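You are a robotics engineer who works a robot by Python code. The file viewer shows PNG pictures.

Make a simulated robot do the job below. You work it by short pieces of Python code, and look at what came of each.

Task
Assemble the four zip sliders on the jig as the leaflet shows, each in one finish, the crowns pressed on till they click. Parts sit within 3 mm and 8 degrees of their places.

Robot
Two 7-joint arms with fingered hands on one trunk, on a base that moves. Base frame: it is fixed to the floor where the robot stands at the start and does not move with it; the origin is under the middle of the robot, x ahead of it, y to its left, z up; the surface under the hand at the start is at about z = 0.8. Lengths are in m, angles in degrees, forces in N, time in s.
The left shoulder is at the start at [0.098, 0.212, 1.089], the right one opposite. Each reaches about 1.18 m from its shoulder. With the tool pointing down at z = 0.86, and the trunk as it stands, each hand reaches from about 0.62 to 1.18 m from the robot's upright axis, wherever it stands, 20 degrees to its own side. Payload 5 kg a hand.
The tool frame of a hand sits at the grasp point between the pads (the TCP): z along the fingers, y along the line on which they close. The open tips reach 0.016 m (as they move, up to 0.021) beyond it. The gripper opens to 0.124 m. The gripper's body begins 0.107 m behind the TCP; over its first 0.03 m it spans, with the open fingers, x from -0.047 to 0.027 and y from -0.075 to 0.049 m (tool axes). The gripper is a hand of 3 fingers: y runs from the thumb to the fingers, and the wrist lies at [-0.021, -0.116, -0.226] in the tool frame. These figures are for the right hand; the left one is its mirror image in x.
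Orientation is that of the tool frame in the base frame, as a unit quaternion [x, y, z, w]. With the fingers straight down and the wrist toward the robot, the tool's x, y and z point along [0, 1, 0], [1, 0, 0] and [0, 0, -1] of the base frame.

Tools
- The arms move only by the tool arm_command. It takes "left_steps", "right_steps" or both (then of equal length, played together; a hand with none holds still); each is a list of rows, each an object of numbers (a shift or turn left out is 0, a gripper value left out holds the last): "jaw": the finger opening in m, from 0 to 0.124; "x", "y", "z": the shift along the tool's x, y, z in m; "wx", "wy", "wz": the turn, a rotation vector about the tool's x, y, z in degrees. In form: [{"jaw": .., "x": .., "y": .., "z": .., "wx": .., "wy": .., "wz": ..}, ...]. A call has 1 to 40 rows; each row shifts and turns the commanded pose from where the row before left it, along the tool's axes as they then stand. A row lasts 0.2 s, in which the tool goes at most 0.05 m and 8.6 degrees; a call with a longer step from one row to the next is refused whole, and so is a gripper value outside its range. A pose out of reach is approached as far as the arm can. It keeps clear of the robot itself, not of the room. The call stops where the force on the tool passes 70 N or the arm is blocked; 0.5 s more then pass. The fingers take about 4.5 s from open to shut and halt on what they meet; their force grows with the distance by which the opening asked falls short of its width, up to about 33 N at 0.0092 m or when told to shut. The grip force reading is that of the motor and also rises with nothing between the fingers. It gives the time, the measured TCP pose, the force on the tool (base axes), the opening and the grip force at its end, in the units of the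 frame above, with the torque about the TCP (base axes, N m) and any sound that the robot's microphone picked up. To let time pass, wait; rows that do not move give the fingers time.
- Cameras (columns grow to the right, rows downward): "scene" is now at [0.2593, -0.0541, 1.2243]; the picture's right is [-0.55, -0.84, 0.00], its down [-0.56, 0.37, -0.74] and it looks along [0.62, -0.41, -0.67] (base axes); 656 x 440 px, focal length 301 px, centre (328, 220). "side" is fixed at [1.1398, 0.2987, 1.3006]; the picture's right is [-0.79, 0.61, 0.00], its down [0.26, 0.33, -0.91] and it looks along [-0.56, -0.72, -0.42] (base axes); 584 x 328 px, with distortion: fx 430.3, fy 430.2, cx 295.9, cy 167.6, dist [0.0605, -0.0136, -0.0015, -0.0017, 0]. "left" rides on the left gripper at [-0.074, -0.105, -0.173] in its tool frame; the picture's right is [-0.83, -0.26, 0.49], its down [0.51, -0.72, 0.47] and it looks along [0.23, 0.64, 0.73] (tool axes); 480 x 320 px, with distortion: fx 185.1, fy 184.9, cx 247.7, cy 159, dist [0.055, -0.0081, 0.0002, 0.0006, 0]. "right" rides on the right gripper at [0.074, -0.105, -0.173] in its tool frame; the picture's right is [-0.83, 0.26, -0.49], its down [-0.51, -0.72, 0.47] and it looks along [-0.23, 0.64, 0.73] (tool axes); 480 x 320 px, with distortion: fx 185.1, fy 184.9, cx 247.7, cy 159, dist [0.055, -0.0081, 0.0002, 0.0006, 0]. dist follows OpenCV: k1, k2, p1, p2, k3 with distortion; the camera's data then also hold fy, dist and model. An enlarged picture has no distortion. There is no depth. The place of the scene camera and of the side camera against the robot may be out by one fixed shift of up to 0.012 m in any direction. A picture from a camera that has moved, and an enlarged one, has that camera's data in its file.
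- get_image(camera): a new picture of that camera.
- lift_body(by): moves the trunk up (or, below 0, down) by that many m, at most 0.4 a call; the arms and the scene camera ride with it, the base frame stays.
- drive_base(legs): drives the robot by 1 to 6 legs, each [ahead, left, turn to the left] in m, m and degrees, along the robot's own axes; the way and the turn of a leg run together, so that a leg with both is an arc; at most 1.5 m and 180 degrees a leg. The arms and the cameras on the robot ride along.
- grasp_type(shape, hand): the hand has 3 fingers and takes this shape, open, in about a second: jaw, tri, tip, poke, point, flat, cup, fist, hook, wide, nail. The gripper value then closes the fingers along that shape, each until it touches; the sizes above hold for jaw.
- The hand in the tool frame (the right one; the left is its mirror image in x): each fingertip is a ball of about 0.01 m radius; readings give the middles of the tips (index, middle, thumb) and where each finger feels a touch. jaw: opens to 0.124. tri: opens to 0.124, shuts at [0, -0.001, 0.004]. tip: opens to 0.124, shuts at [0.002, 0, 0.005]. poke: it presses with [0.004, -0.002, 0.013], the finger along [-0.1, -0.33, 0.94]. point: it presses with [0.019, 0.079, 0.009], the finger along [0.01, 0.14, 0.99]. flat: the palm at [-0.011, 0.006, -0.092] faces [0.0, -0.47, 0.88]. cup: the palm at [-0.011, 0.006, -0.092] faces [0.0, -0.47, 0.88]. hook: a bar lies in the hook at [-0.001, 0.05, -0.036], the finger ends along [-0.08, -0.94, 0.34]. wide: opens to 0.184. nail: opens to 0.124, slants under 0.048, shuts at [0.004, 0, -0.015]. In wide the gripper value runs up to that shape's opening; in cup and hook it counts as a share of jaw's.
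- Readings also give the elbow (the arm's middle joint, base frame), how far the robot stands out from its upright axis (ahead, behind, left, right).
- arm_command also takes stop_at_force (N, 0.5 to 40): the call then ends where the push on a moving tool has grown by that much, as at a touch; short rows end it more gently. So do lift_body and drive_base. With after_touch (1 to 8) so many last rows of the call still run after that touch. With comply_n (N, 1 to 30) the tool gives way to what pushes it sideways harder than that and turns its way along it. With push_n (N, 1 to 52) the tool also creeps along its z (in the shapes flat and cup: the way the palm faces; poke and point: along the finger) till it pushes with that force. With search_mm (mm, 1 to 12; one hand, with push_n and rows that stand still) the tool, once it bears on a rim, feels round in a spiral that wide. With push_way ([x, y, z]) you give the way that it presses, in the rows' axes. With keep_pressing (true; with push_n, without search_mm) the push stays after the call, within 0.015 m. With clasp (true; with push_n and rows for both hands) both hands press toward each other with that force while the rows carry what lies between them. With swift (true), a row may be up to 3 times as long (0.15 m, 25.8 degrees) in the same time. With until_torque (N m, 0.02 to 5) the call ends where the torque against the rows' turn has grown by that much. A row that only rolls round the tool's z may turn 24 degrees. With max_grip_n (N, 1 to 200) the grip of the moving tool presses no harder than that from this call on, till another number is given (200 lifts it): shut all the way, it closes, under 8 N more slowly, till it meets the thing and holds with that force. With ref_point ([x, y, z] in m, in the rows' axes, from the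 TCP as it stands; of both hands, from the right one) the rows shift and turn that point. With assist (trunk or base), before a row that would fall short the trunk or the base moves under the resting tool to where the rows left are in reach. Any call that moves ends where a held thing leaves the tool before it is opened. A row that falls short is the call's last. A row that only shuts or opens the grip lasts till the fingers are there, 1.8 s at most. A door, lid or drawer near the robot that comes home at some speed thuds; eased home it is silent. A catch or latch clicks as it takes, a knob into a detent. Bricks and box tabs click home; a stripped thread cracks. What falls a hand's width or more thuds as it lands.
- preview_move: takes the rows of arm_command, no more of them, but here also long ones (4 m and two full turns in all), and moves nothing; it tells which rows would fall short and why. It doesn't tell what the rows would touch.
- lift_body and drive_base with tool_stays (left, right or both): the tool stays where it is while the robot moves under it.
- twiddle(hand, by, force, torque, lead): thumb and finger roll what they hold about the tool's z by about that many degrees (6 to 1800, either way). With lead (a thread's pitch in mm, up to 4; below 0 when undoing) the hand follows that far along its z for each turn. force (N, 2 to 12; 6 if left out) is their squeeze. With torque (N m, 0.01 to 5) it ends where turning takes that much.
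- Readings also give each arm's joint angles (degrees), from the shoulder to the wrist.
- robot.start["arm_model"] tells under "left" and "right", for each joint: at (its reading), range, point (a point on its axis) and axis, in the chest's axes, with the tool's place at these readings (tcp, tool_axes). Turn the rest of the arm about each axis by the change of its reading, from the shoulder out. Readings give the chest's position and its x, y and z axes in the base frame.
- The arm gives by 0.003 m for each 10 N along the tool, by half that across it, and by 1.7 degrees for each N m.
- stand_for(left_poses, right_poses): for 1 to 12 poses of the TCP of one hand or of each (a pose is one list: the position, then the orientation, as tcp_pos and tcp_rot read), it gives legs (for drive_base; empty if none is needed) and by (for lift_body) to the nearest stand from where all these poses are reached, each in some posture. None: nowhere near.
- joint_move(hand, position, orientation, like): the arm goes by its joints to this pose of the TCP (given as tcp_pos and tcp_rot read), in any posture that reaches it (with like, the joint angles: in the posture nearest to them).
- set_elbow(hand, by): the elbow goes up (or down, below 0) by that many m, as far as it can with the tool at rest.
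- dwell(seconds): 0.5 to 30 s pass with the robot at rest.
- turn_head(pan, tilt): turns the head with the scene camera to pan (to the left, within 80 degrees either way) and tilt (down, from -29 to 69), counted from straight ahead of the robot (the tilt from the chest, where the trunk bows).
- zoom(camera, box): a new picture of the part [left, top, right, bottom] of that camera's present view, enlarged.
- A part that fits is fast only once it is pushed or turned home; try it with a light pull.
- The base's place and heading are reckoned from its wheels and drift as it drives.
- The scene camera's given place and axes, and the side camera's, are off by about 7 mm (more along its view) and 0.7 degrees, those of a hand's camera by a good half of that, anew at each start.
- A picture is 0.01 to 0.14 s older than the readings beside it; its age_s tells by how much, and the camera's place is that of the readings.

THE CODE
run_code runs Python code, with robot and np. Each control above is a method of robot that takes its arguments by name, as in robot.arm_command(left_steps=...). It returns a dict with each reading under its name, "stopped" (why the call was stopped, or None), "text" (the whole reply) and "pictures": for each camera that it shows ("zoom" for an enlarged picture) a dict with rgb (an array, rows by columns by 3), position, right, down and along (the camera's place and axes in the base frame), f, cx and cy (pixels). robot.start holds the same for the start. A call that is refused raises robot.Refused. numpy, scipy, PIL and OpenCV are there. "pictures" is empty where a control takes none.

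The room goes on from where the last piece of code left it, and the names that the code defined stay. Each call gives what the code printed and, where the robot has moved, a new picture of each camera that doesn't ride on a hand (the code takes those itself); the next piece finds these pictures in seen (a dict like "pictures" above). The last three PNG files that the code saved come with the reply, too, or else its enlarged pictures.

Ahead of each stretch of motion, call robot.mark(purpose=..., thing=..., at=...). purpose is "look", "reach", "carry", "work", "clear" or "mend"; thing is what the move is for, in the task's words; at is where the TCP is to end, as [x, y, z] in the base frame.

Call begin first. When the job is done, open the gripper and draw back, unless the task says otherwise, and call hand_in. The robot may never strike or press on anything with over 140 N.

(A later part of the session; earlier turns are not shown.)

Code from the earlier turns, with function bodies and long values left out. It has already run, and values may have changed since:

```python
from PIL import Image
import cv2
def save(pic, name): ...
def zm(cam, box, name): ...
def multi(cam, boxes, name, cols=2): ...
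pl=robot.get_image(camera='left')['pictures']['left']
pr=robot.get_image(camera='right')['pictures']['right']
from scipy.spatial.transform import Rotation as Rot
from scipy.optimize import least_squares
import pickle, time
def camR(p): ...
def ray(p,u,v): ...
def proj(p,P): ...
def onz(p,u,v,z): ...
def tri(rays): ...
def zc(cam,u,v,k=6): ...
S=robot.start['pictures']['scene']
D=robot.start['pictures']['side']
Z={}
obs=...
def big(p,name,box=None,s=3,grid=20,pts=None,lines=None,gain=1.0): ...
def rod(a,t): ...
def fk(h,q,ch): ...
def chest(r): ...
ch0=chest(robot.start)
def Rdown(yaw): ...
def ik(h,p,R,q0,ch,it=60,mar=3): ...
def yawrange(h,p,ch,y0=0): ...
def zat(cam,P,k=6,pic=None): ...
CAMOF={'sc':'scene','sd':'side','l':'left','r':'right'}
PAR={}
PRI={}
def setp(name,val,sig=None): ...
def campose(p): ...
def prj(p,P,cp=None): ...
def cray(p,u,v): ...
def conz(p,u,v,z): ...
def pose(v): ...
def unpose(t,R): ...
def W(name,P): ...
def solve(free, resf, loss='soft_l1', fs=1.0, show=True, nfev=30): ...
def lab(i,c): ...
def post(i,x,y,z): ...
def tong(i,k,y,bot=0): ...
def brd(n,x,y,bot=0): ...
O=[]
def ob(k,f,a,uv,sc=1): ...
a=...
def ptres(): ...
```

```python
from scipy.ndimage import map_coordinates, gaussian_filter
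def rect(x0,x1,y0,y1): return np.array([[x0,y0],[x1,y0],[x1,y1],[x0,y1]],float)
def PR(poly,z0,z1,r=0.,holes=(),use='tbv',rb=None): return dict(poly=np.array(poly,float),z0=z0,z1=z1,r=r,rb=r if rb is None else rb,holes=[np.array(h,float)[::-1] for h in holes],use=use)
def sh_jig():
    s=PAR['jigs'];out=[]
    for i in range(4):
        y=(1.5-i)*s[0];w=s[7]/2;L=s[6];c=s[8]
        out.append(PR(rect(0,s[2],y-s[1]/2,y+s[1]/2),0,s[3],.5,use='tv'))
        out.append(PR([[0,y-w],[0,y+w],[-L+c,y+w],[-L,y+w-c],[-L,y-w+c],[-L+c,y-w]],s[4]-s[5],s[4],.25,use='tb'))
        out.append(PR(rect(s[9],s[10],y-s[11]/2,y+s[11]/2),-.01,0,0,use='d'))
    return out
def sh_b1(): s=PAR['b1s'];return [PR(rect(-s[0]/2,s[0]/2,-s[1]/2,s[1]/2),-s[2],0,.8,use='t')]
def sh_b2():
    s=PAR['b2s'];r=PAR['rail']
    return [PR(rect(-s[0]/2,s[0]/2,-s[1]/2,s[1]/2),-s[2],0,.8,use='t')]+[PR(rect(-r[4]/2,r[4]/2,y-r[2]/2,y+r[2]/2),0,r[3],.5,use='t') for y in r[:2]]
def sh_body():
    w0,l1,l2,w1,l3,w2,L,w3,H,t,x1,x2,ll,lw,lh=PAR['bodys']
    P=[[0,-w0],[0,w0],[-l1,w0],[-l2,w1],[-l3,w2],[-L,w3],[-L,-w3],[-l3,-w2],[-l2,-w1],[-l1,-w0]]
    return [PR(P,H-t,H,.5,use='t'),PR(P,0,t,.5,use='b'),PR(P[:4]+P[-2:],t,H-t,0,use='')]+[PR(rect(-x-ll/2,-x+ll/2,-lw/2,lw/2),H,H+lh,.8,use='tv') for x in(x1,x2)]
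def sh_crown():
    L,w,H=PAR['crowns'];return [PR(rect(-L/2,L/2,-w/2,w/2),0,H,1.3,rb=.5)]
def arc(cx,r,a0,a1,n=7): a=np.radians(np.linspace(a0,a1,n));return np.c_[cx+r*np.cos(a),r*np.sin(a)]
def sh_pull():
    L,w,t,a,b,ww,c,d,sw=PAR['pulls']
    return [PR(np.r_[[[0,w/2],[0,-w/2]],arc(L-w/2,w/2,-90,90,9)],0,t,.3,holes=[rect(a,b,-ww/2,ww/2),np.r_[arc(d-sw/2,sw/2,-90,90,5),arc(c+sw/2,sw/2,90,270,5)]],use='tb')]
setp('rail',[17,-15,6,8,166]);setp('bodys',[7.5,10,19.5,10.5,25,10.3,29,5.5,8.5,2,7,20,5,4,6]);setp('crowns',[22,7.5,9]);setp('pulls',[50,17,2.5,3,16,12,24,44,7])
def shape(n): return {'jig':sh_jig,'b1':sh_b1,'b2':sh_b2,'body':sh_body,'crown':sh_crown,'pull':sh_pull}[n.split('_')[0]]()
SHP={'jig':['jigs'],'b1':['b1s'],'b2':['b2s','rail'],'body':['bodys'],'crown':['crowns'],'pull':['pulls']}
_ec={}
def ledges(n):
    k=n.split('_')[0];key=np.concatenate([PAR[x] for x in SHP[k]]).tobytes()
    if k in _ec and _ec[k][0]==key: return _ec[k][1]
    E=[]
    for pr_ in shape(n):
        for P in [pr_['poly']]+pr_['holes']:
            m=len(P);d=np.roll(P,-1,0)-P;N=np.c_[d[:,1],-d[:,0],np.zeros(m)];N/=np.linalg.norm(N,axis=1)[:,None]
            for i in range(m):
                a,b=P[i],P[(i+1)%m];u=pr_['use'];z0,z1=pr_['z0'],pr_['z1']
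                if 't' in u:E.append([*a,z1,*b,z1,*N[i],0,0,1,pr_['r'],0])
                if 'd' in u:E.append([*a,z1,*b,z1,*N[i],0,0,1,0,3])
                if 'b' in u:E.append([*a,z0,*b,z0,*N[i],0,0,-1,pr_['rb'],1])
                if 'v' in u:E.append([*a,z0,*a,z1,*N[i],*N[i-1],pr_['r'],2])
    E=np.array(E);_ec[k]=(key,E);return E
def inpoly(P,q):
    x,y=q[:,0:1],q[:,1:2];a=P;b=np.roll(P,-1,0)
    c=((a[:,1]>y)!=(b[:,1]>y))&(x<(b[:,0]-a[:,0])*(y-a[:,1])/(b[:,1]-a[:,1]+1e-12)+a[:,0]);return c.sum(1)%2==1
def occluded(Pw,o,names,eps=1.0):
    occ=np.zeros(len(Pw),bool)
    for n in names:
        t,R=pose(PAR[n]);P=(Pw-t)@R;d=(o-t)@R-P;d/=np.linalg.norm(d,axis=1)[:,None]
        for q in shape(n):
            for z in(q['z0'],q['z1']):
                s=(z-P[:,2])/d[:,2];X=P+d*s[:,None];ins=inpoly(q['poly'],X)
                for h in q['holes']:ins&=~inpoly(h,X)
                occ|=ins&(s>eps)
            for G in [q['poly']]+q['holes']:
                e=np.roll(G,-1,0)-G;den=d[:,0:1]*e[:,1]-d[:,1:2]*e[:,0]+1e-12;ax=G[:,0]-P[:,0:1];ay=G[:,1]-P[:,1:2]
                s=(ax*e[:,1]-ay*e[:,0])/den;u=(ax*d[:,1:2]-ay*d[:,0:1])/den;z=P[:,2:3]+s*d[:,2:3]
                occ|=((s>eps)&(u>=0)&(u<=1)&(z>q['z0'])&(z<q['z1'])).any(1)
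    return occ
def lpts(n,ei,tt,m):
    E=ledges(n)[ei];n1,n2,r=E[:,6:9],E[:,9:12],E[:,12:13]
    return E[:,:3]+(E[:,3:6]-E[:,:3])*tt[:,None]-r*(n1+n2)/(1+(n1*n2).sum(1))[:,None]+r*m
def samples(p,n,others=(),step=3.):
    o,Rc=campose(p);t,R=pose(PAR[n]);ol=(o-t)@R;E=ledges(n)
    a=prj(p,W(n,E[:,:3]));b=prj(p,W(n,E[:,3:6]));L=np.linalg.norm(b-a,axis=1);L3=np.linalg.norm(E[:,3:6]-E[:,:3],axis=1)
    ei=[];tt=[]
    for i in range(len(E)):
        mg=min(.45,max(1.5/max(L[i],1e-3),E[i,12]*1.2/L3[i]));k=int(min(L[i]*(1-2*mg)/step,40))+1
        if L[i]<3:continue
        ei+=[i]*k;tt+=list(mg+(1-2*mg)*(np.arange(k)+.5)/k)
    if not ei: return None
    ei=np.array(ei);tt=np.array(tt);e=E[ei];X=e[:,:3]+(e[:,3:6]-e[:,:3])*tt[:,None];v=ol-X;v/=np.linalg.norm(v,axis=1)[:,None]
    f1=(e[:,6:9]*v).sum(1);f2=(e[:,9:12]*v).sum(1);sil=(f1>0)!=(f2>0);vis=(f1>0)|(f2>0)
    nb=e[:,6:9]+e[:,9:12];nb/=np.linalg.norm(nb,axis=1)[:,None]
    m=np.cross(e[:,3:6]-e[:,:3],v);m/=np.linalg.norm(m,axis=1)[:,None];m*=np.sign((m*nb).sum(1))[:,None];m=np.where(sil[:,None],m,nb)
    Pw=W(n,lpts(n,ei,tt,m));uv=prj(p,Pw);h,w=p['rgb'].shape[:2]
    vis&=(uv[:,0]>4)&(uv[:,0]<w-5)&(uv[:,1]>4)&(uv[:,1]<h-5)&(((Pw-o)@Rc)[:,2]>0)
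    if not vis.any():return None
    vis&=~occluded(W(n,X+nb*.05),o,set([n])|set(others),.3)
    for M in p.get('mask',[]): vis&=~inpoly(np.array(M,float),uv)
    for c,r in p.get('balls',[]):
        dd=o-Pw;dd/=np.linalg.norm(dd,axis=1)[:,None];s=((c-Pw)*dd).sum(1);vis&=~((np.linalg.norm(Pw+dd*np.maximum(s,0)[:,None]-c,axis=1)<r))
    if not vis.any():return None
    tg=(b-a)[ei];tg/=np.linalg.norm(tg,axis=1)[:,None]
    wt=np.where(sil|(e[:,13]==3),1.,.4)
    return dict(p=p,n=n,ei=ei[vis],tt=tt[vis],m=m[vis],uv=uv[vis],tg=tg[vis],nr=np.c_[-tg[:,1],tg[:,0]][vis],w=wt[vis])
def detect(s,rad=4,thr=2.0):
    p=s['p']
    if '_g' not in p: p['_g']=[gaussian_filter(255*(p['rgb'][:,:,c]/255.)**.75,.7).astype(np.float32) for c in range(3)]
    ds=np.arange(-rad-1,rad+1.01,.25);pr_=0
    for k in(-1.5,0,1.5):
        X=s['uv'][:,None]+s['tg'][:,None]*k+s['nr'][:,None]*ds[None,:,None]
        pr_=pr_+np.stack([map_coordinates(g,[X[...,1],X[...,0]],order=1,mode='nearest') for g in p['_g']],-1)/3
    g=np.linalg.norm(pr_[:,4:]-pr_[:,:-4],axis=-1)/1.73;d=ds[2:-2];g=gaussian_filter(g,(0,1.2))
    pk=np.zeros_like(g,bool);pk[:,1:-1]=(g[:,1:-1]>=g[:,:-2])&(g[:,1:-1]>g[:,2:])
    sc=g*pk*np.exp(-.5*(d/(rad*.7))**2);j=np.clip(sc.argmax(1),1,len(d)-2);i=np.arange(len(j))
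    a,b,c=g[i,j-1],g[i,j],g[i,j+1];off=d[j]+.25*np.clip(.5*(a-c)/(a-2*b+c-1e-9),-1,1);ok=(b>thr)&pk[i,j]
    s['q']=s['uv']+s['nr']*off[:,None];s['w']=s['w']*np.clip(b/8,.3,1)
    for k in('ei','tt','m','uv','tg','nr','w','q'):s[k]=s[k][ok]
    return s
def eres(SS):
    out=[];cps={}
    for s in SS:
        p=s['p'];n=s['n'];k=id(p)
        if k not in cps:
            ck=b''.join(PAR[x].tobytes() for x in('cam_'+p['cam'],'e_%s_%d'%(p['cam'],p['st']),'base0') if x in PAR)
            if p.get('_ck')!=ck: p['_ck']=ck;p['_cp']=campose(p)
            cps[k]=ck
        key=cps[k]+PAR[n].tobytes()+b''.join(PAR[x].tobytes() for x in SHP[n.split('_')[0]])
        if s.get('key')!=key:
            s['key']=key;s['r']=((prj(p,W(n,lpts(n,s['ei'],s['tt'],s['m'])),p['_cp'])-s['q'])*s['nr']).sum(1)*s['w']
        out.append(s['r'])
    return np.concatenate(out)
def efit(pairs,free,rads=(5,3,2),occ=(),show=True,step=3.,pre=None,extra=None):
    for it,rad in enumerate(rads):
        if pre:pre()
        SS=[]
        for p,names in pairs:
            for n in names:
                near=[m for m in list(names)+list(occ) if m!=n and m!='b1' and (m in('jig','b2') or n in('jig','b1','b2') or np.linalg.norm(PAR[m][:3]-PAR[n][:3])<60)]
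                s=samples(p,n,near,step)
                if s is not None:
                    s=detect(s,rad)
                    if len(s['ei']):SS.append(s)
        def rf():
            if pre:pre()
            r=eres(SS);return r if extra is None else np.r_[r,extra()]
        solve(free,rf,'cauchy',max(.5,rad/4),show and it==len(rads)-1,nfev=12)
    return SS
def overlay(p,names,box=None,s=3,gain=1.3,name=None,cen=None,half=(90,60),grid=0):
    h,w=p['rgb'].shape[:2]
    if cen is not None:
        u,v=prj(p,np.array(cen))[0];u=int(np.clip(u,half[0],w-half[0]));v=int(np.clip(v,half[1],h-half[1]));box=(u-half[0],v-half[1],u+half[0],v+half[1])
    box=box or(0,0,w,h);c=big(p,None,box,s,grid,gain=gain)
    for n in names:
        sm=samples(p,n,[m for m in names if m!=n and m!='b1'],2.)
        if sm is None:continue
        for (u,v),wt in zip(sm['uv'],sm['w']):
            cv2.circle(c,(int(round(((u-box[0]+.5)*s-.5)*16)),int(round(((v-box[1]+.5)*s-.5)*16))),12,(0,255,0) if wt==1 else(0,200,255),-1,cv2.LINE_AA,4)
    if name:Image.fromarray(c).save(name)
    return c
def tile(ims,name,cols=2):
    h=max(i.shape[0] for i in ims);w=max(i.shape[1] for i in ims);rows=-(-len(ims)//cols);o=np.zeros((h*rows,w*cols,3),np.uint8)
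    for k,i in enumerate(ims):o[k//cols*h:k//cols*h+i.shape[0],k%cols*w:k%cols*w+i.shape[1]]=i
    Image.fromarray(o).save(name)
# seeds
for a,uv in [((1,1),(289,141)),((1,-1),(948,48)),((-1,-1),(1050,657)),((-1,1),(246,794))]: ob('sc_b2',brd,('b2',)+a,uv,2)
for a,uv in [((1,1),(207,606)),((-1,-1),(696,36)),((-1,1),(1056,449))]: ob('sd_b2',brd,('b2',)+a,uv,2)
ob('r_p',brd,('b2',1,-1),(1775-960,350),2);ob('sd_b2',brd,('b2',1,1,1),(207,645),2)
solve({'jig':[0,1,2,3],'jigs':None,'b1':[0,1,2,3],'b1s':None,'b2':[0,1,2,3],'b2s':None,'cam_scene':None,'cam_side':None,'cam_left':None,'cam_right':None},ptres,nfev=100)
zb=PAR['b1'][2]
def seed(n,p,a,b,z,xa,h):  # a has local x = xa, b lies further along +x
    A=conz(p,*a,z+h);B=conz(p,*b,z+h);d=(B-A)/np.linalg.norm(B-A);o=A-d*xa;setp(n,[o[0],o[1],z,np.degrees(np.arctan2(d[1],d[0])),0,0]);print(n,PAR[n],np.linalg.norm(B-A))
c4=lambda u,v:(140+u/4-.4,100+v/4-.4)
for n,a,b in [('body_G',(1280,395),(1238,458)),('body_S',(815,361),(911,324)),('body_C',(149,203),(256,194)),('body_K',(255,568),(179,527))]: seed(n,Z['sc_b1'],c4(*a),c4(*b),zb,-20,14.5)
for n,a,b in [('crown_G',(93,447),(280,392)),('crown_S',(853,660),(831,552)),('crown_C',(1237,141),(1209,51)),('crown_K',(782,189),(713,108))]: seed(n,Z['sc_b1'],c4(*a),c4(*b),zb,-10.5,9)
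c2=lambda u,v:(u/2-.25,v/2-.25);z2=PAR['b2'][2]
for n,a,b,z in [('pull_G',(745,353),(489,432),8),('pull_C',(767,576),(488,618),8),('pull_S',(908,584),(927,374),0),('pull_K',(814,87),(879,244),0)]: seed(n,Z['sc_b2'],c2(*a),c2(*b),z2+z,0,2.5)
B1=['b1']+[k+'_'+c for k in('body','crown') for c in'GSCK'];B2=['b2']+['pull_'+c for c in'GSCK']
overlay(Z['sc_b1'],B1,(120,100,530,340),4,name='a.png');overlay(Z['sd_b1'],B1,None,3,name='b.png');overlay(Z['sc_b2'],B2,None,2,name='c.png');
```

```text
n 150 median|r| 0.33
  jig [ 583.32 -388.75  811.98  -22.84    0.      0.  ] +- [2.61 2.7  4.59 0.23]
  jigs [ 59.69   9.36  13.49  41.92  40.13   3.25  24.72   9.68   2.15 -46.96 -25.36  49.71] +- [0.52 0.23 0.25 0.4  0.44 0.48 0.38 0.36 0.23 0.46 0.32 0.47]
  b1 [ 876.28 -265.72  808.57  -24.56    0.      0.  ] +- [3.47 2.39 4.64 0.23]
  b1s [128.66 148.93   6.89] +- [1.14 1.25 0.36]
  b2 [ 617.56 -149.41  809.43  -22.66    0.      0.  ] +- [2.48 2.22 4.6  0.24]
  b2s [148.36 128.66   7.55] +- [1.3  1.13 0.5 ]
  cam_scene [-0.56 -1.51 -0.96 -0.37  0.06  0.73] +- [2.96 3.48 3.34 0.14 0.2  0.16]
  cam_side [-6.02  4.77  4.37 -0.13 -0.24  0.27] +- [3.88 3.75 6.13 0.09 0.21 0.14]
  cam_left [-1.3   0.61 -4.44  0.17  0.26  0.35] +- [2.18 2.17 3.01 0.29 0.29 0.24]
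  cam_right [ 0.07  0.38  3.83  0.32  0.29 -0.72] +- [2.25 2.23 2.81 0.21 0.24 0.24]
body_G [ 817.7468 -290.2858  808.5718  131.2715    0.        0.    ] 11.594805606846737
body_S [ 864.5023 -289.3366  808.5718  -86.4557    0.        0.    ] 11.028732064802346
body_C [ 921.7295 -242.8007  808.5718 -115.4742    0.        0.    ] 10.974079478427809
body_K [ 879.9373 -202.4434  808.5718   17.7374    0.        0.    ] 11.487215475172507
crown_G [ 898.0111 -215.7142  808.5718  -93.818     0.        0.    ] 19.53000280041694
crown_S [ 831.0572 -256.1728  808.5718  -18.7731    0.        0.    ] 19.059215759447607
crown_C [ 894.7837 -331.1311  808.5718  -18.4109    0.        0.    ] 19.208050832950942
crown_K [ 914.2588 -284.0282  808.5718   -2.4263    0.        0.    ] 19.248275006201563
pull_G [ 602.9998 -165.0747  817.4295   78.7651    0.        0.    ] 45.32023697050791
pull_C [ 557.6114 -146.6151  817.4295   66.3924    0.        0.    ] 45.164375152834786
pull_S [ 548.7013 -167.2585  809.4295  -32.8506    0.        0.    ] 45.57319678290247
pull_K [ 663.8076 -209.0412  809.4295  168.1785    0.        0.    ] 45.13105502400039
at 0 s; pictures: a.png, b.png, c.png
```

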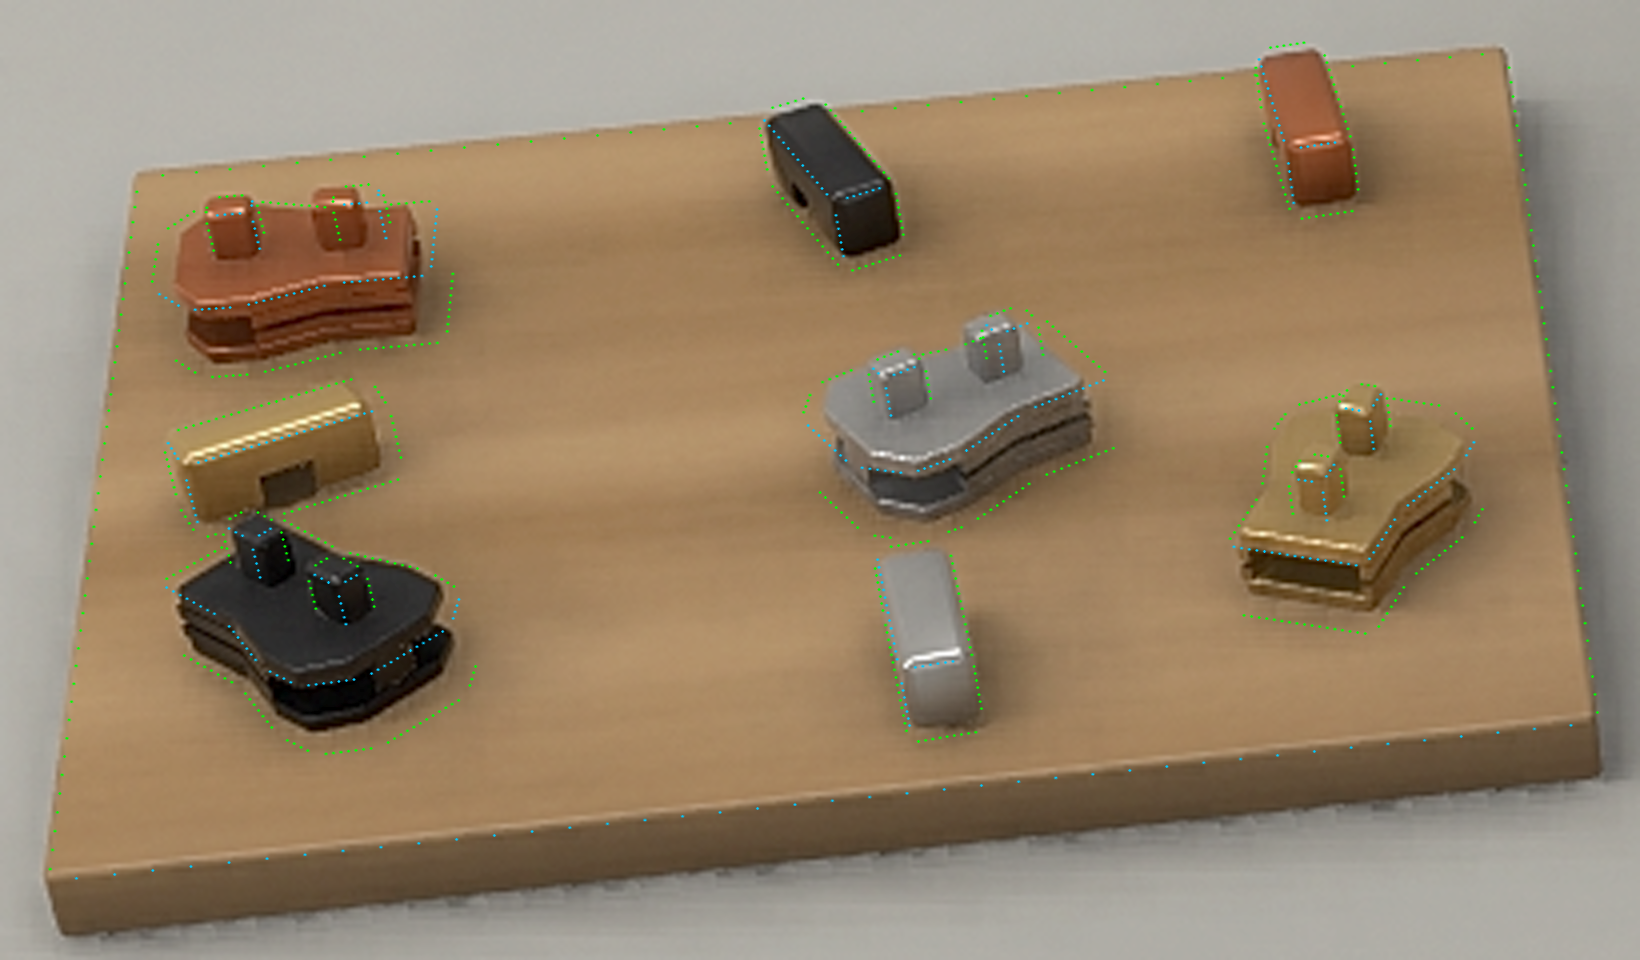

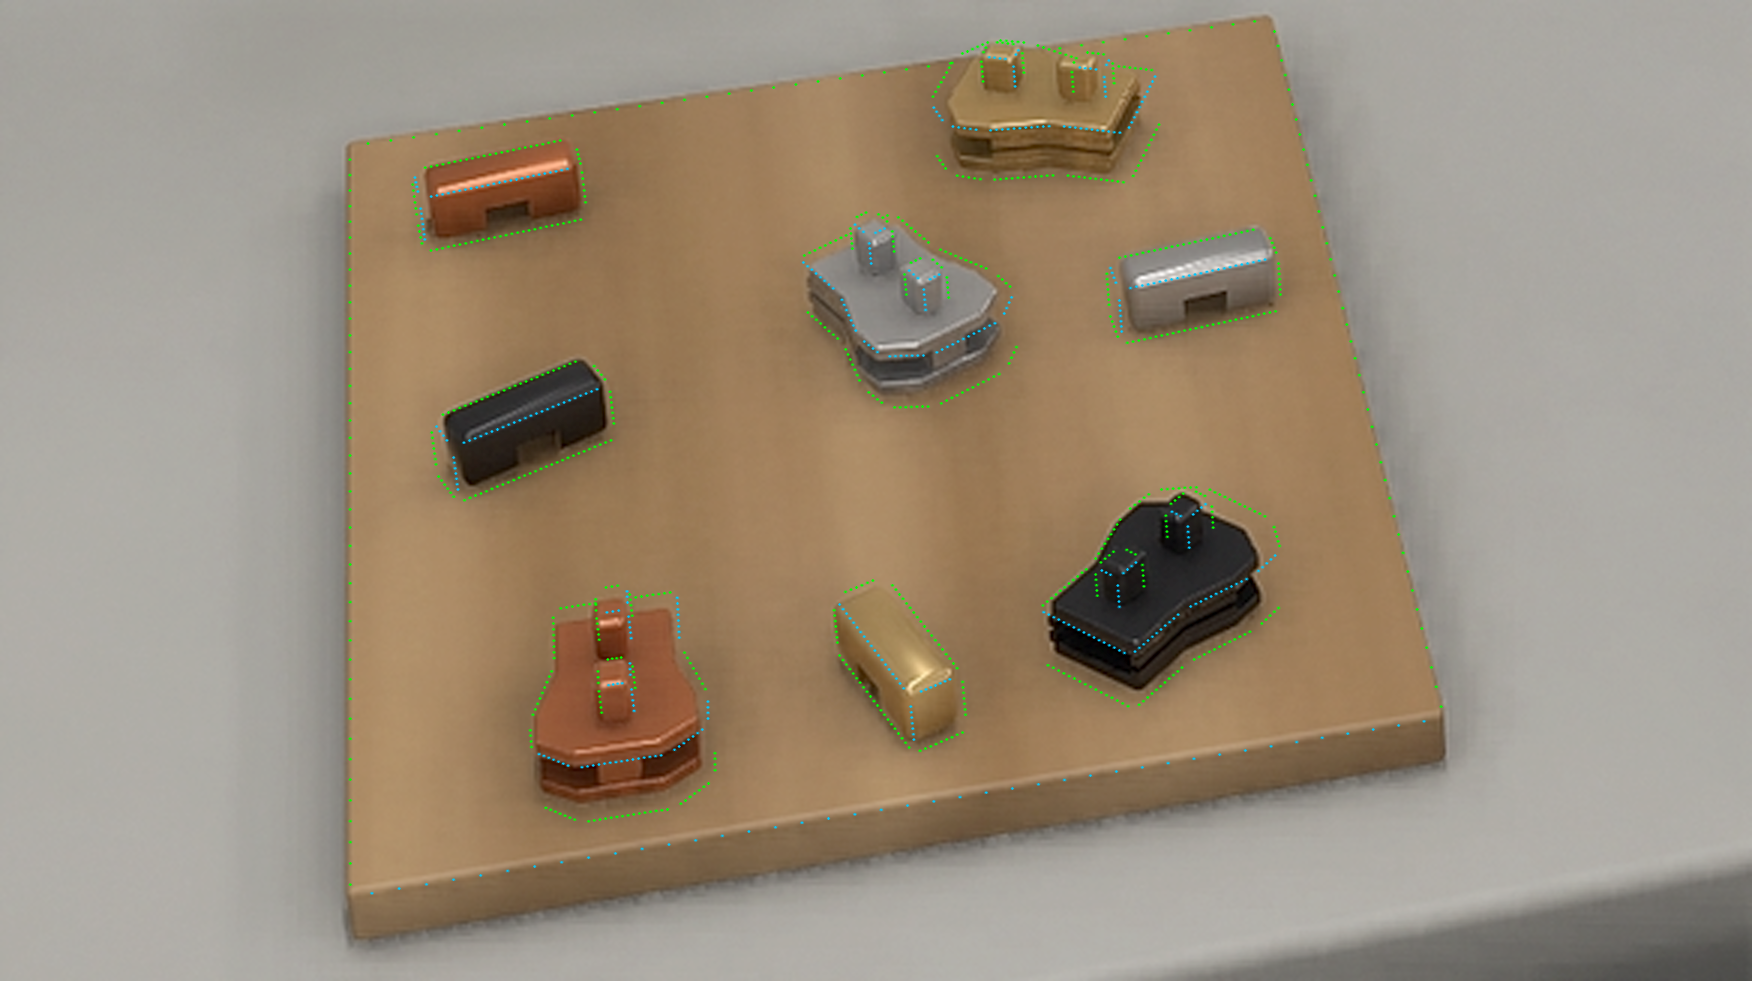

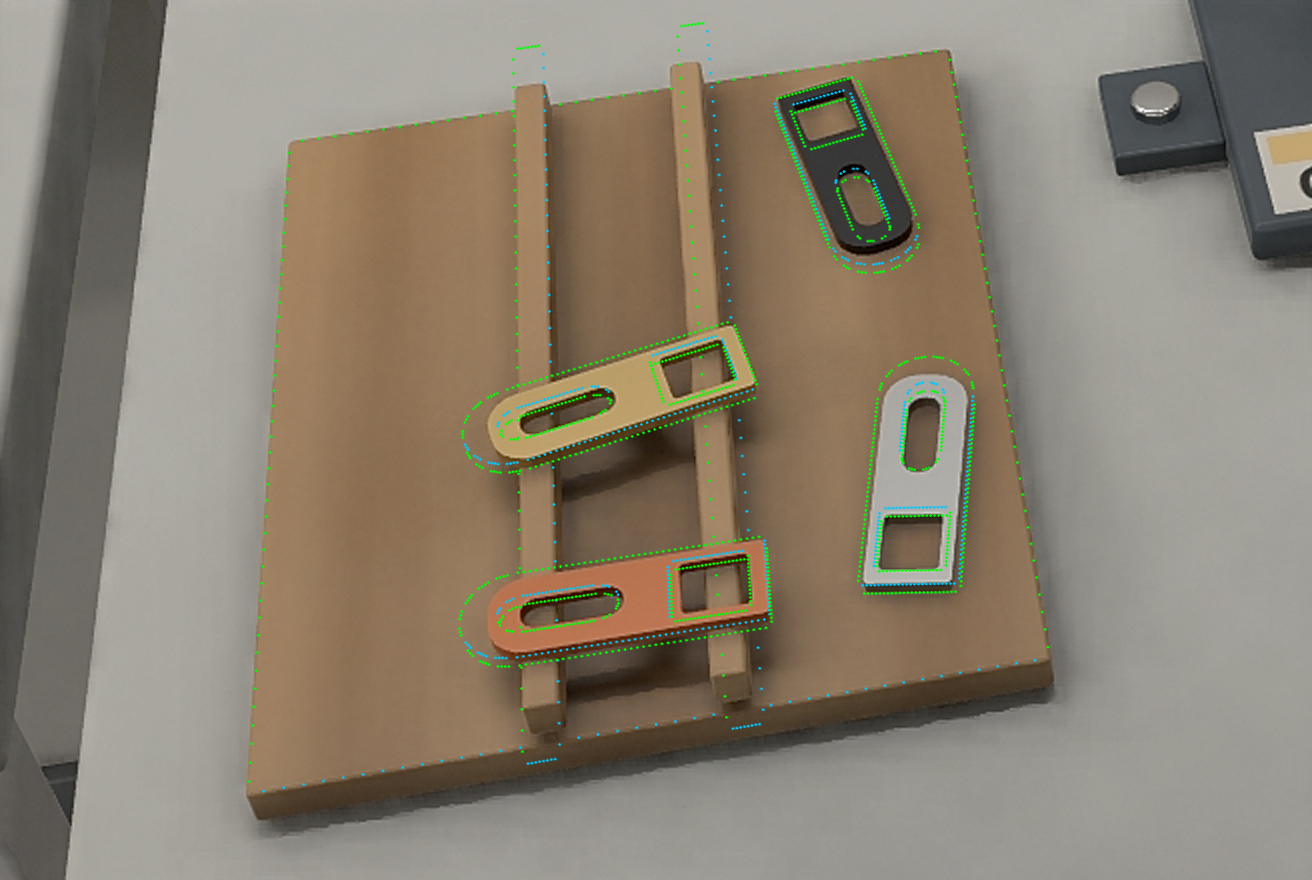

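```python
setp('rail',[17,-13.2,5,8,146],2);setp('bodys',[6.7,8.5,17,9.4,21.5,9.2,24.5,5,7.7,1.8,6.5,17.7,4.4,3.4,5.2],[1]*9+[.2]+[1]*5);setp('crowns',[20,7,8],1);setp('pulls',[45.3,15,2.5,3,14.5,10.5,24,40,6],1)
for c in 'GSCK':
    n='body_'+c;PAR[n][:3]=W(n,[-2.3,0,0])
Z['sd_jig']['mask']=[[(435,0),(584,0),(584,327),(345,327),(350,190),(390,150)]]
Z['sd_b2']['mask']=[[(0,0),(88,0),(100,90),(102,190),(50,240),(0,240)]]
def tie():
    for n in B1[1:]:
        if n in ONB: PAR[n][2]=PAR['b1'][2]
    for n in B2[1:]:
        if n in ONB: PAR[n][2]=PAR['b2'][2]+(PAR['rail'][3] if n[-1] in 'GC' else 0)
ONB=set(B1[1:]+B2[1:])
P0=[(Z[k],B1) for k in('sc_b1','sd_1','sd_2','l_1','l_2','r_1')]+[(Z[k],B2) for k in('sc_b2','sd_b2','r_p')]+[(Z[k],['jig']) for k in('sc_jig1','sc_jig2','sd_jig','r_j1','r_j2','r_j3')]
t0=time.time()
fr={n:[0,1,3] for n in B1[1:]};fr.update(bodys=None,crowns=None)
efit(P0[:6],fr,(6,4,3),pre=tie,show=False)
fr={n:[0,1,3] for n in B2[1:]};fr.update(pulls=None,rail=None)
efit(P0[6:9],fr,(6,4,3),pre=tie,show=False);print(time.time()-t0)
fr={n:[0,1,3] for n in sorted(ONB)};fr.update({k:None for k in('bodys','crowns','pulls','rail','jigs','cam_scene','cam_side','cam_left','cam_right')});fr.update(jig=[0,1,2,3],b1=[0,1,2,3],b2=[0,1,2,3],b1s=[0,1],b2s=[0,1])
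efit(P0,fr,(3,2),pre=tie);print(time.time()-t0)
overlay(Z['l_2'],B1,None,3,name='a.png');overlay(Z['sd_2'],B1,None,3,name='b.png');overlay(Z['sc_b2'],B2,None,2,name='c.png');
```

```text
2.3663065433502197
n 10877 median|r| 0.14
  body_C [ 922.99 -242.55  809.46 -116.61    0.      0.  ] +- [2.77 1.95 0.23]
  body_G [ 818.35 -292.82  809.46  130.02    0.      0.  ] +- [2.45 1.87 0.28]
  body_K [ 878.51 -204.35  809.46   18.9     0.      0.  ] +- [2.6  1.88 0.2 ]
  body_S [ 863.78 -288.31  809.46  -87.6     0.      0.  ] +- [2.58 1.91 0.23]
  crown_C [ 892.47 -332.9   809.46  -19.19    0.      0.  ] +- [2.7  2.01 0.35]
  crown_G [ 898.7  -217.01  809.46  -93.42    0.      0.  ] +- [2.68 1.91 0.29]
  crown_K [ 912.79 -286.24  809.46   -2.41    0.      0.  ] +- [2.75 1.97 0.26]
  crown_S [ 829.56 -256.74  809.46  -22.02    0.      0.  ] +- [2.47 1.84 0.32]
  pull_C [ 558.15 -143.36  817.48   66.47    0.      0.  ] +- [2.09 1.79 0.19]
  pull_G [ 603.1  -162.36  817.48   79.16    0.      0.  ] +- [2.08 1.76 0.19]
  pull_K [ 663.54 -207.22  809.54  168.4     0.      0.  ] +- [2.12 1.73 0.18]
  pull_S [ 548.94 -163.73  809.54  -34.08    0.      0.  ] +- [2.1  1.77 0.19]
  bodys [ 7.01  8.97 15.94  9.48 20.95  9.48 23.93  4.99  7.64  1.8   6.54 17.49  4.81  3.81  5.93] +- [0.04 0.12 0.19 0.07 0.13 0.07 0.13 0.09 0.05 0.2  0.05 0.1  0.05 0.04 0.05]
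  crowns [19.77  7.    8.36] +- [0.11 0.05 0.05]
  pulls [45.9  14.98  2.85  2.75 14.24 10.16 23.15 40.34  5.81] +- [0.26 0.09 0.03 0.04 0.09 0.07 0.14 0.23 0.05]
  rail [ 16.68 -13.2    5.73   7.93 145.18] +- [0.1  0.08 0.05 0.05 0.81]
  jigs [ 59.83   9.7   13.86  42.19  40.08   3.25  24.44   9.33   2.01 -46.99 -25.01  49.93] +- [0.33 0.06 0.08 0.23 0.22 0.04 0.14 0.05 0.05 0.26 0.14 0.28]
  cam_scene [-7.38 -0.05 -4.21 -0.38  0.65  1.3 ] +- [2.18 2.32 2.79 0.02 0.13 0.12]
  cam_side [-14.8    4.21   2.56  -0.15   0.51   0.6 ] +- [2.92 2.78 4.19 0.01 0.16 0.07]
  cam_left [-3.07 -1.12 -2.3   0.49  0.72  0.97] +- [1.94 1.78 2.59 0.1  0.1  0.13]
  cam_right [-0.51  3.28  2.86 -0.    0.28  0.19] +- [1.95 1.95 2.53 0.09 0.08 0.13]
  jig [ 580.06 -386.26  812.04  -23.65    0.      0.  ] +- [2.19 1.97 3.31 0.17]
  b1 [ 875.55 -266.91  809.46  -25.4     0.      0.  ] +- [2.61 1.9  3.32 0.17]
  b2 [ 618.03 -146.72  809.54  -23.54    0.      0.  ] +- [2.08 1.77 3.32 0.17]
  b1s [129.11 149.22   6.89] +- [0.71 0.83]
  b2s [149.34 129.09   7.55] +- [0.83 0.72]
6.850452899932861
at 0 s; pictures: a.png, b.png, c.png
```

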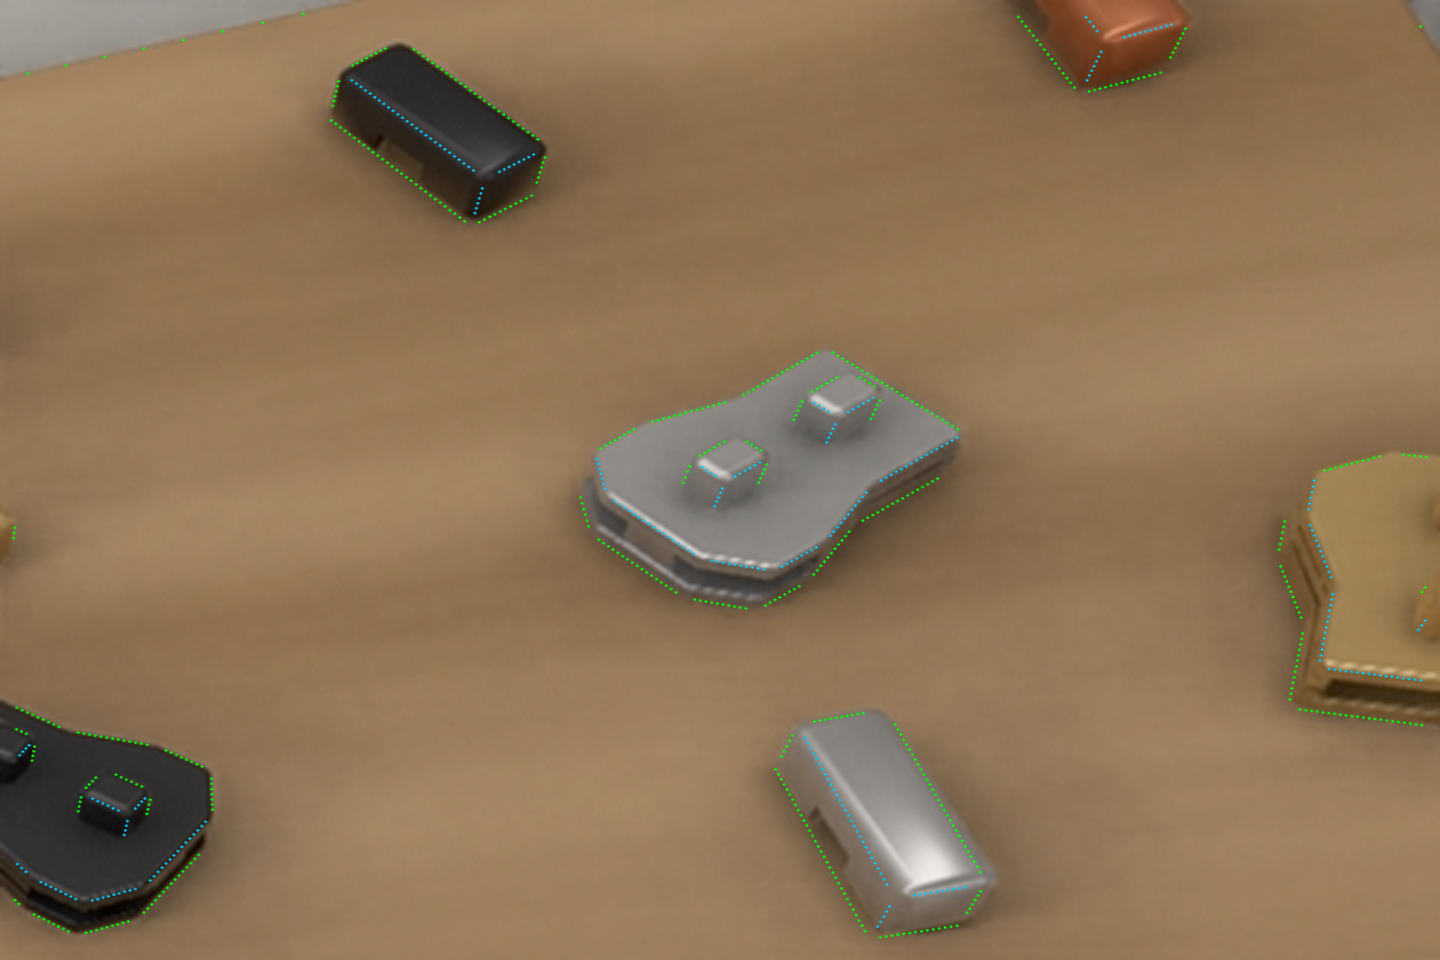

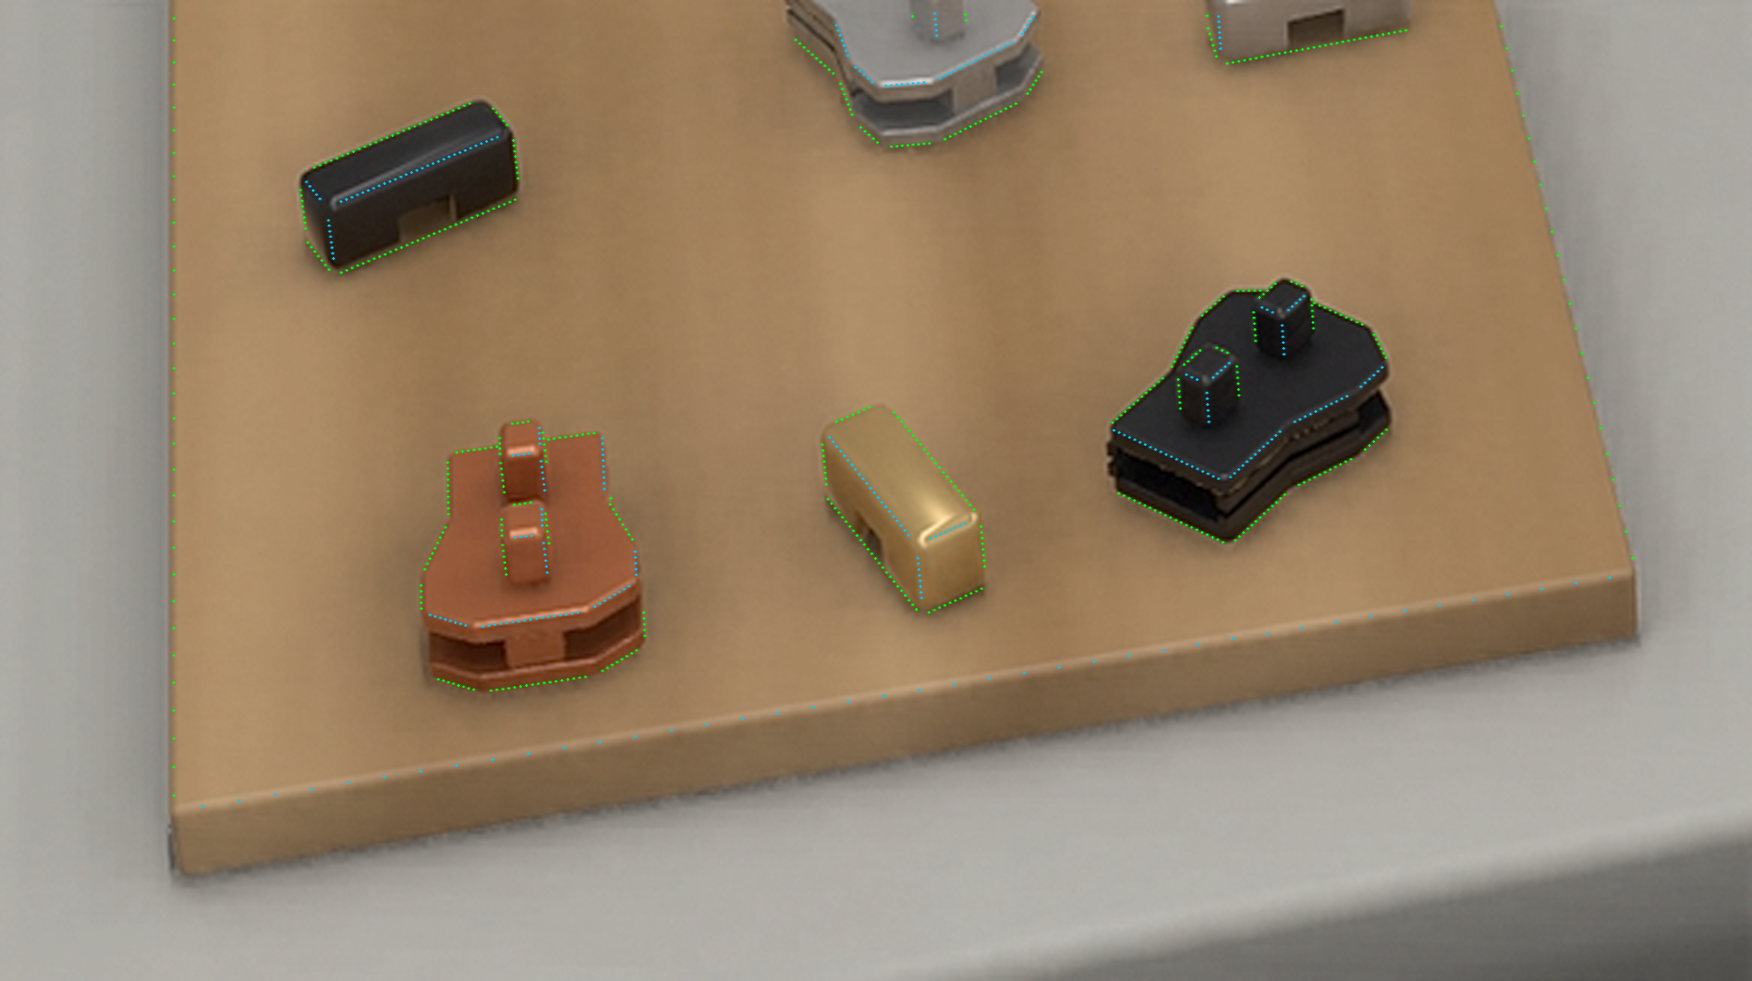

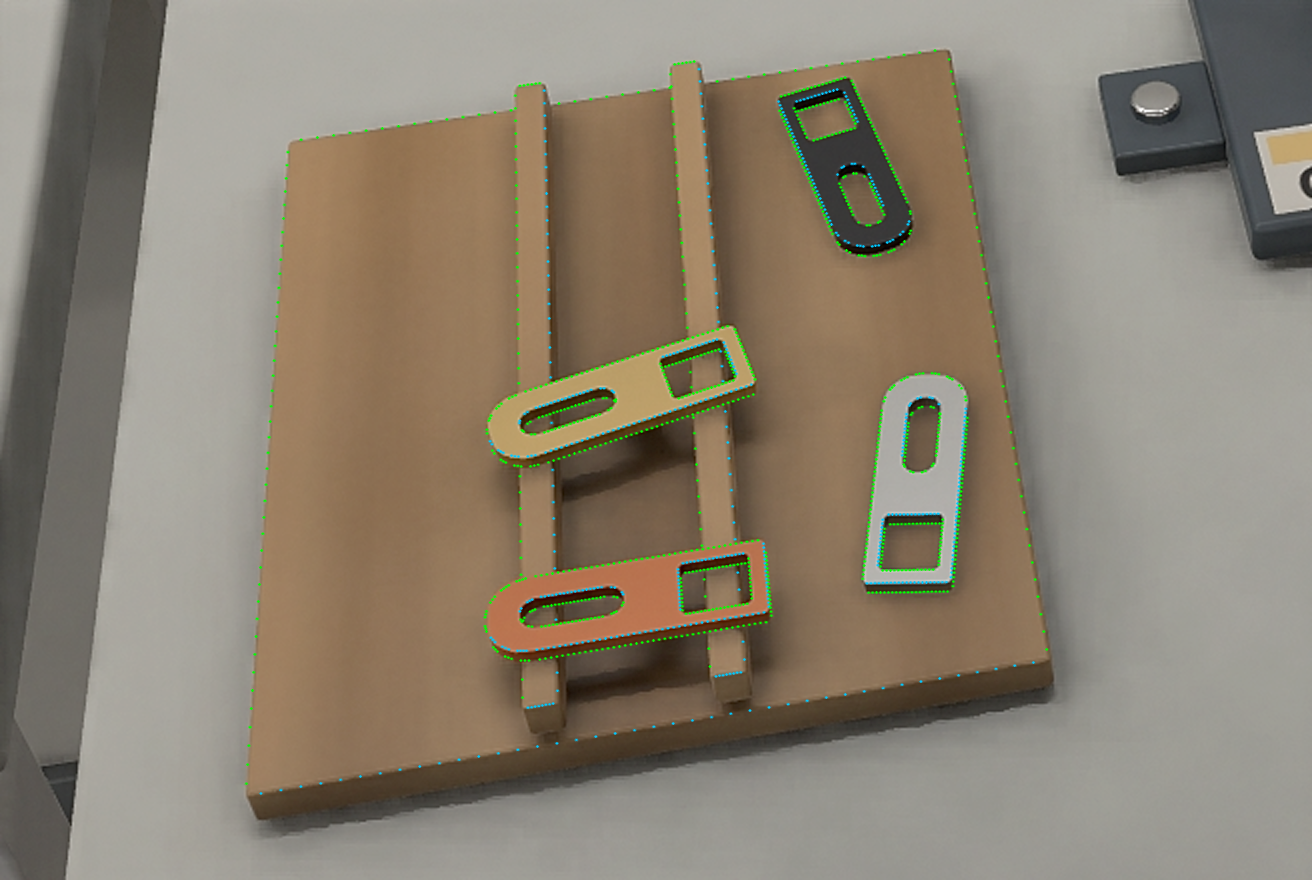

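```python
JY=-23.6
Rt=Rot.from_euler('z',JY,degrees=True).as_matrix()
print('leaf',onz(S,324,193,.8)@Rt,onz(S,491,173,.8)@Rt,np.array([0.863,-0.4034,1.0657])@Rt,'wall',np.array([1.0577,-.2292,.8])@Rt)
for n in B1+B2+['jig']:print(n,np.round(PAR[n][:3]@Rt,1),round(PAR[n][3]-JY,1))
def chs(turn,fw=0,lf=0):
    R=Rot.from_euler('z',turn,degrees=True).as_matrix();return (R@ch0[0]+R@np.array([fw,lf,0]),R@ch0[1])
for turn in(0,-12,-20):
    ch=chs(turn)
    for h in('left','right'):
        s=''
        for n,p in dict(bG=(0.83,-0.3,0.82),cC=(0.892,-0.333,0.82),pK=(0.64,-0.2,0.82),pC=(.567,-.122,.82),jG=(0.6,-0.295,0.855),jK=(0.527,-0.46,0.855)).items():
            r=yawrange(h,p,ch,-20 if h=='right' else -60);s+=' %s:%s'%(n,r and (round(r[0][0]-JY),round(r[1][0]-JY)))
        print(turn,h,s)
def quat(R): return Rot.from_matrix(R).as_quat()
def rows_between(p0,R0,p1,R1):
    d=R0.T@(np.array(p1)-p0);w=Rot.from_matrix(R0.T@R1).as_rotvec(degrees=True)
    return dict(x=float(d[0]),y=float(d[1]),z=float(d[2]),wx=float(w[0]),wy=float(w[1]),wz=float(w[2]))
def prev(h,wps,st):
    p=np.array(st[h+'_tcp_pos']);R=Rot.from_quat(st[h+'_tcp_rot']).as_matrix();rows=[]
    for q,y in wps:
        R1=Rdown(y+JY) if np.isscalar(y) else y;rows.append(rows_between(p,R,q,R1));p=np.array(q);R=R1
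    return robot.preview_move(**{h+'_steps':rows})
r=prev('right',[((.75,-.27,.95),64),((.83,-.3,.82),64),((.75,-.27,.9),0),((.6,-.295,.855),-90)],robot.start);print(r['text'],r.keys())
```

```text
leaf [ 0.8124 -0.0312  0.8   ] [ 0.8234 -0.4608  0.8   ] [ 0.9523 -0.0242  1.0657] wall [1.061  0.2134 0.8   ]
b1 [909.2 105.9 809.5] -1.8
body_G [867.1  59.3 809.5] 153.6
body_S [907.   81.6 809.5] -64.0
body_C [942.9 147.3 809.5] -93.0
body_K [886.8 164.4 809.5] 42.5
crown_G [910.4 160.9 809.5] -69.8
crown_S [863.   96.8 809.5] 1.6
crown_C [951.1  52.2 809.5] 4.4
crown_K [951.  103.1 809.5] 21.2
b2 [625.1 113.  809.5] 0.1
pull_G [617.7  92.7 817.5] 102.8
pull_S [568.6  69.7 809.5] -10.5
pull_C [568.9  92.1 817.5] 90.1
pull_K [691.   75.8 809.5] 192.0
jig [ 686.2 -121.7  812. ] -0.0
0 left  bG:(-96, 74) cC:(-61, 44) pK:(-226, 114) pC:(-241, 84) jG:(-211, 99) jK:(-121, 9)
0 right  bG:(-76, 164) cC:(-66, 129) pK:(-66, 384) pC:None jG:(-76, 254) jK:(-96, 234)
-12 left  bG:(-126, 119) cC:(-86, 84) pK:(-236, 119) pC:(-246, 79) jG:(-236, 114) jK:(-181, 64)
-12 right  bG:(-6, 94) cC:None pK:(-16, 154) pC:None jG:(-71, 214) jK:(-101, 234)
-20 left  bG:(-156, 144) cC:(-106, 104) pK:(-241, 89) pC:(-251, 74) jG:(-241, 114) jK:(-236, 94)
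-20 right  bG:None cC:None pK:None pC:None jG:(-26, 154) jK:(-96, 229)
every row is in reach
right fingertips at the last pose, as now bent (base frame): [[0.581, -0.364, 0.851], [0.558, -0.354, 0.85], [0.63, -0.229, 0.853]] dict_keys(['stopped', 'text', 'every row is in reach', 'right fingertips at the last pose, as now bent (base frame)', 'pictures'])
at 0 s; pictures: scene, side
```

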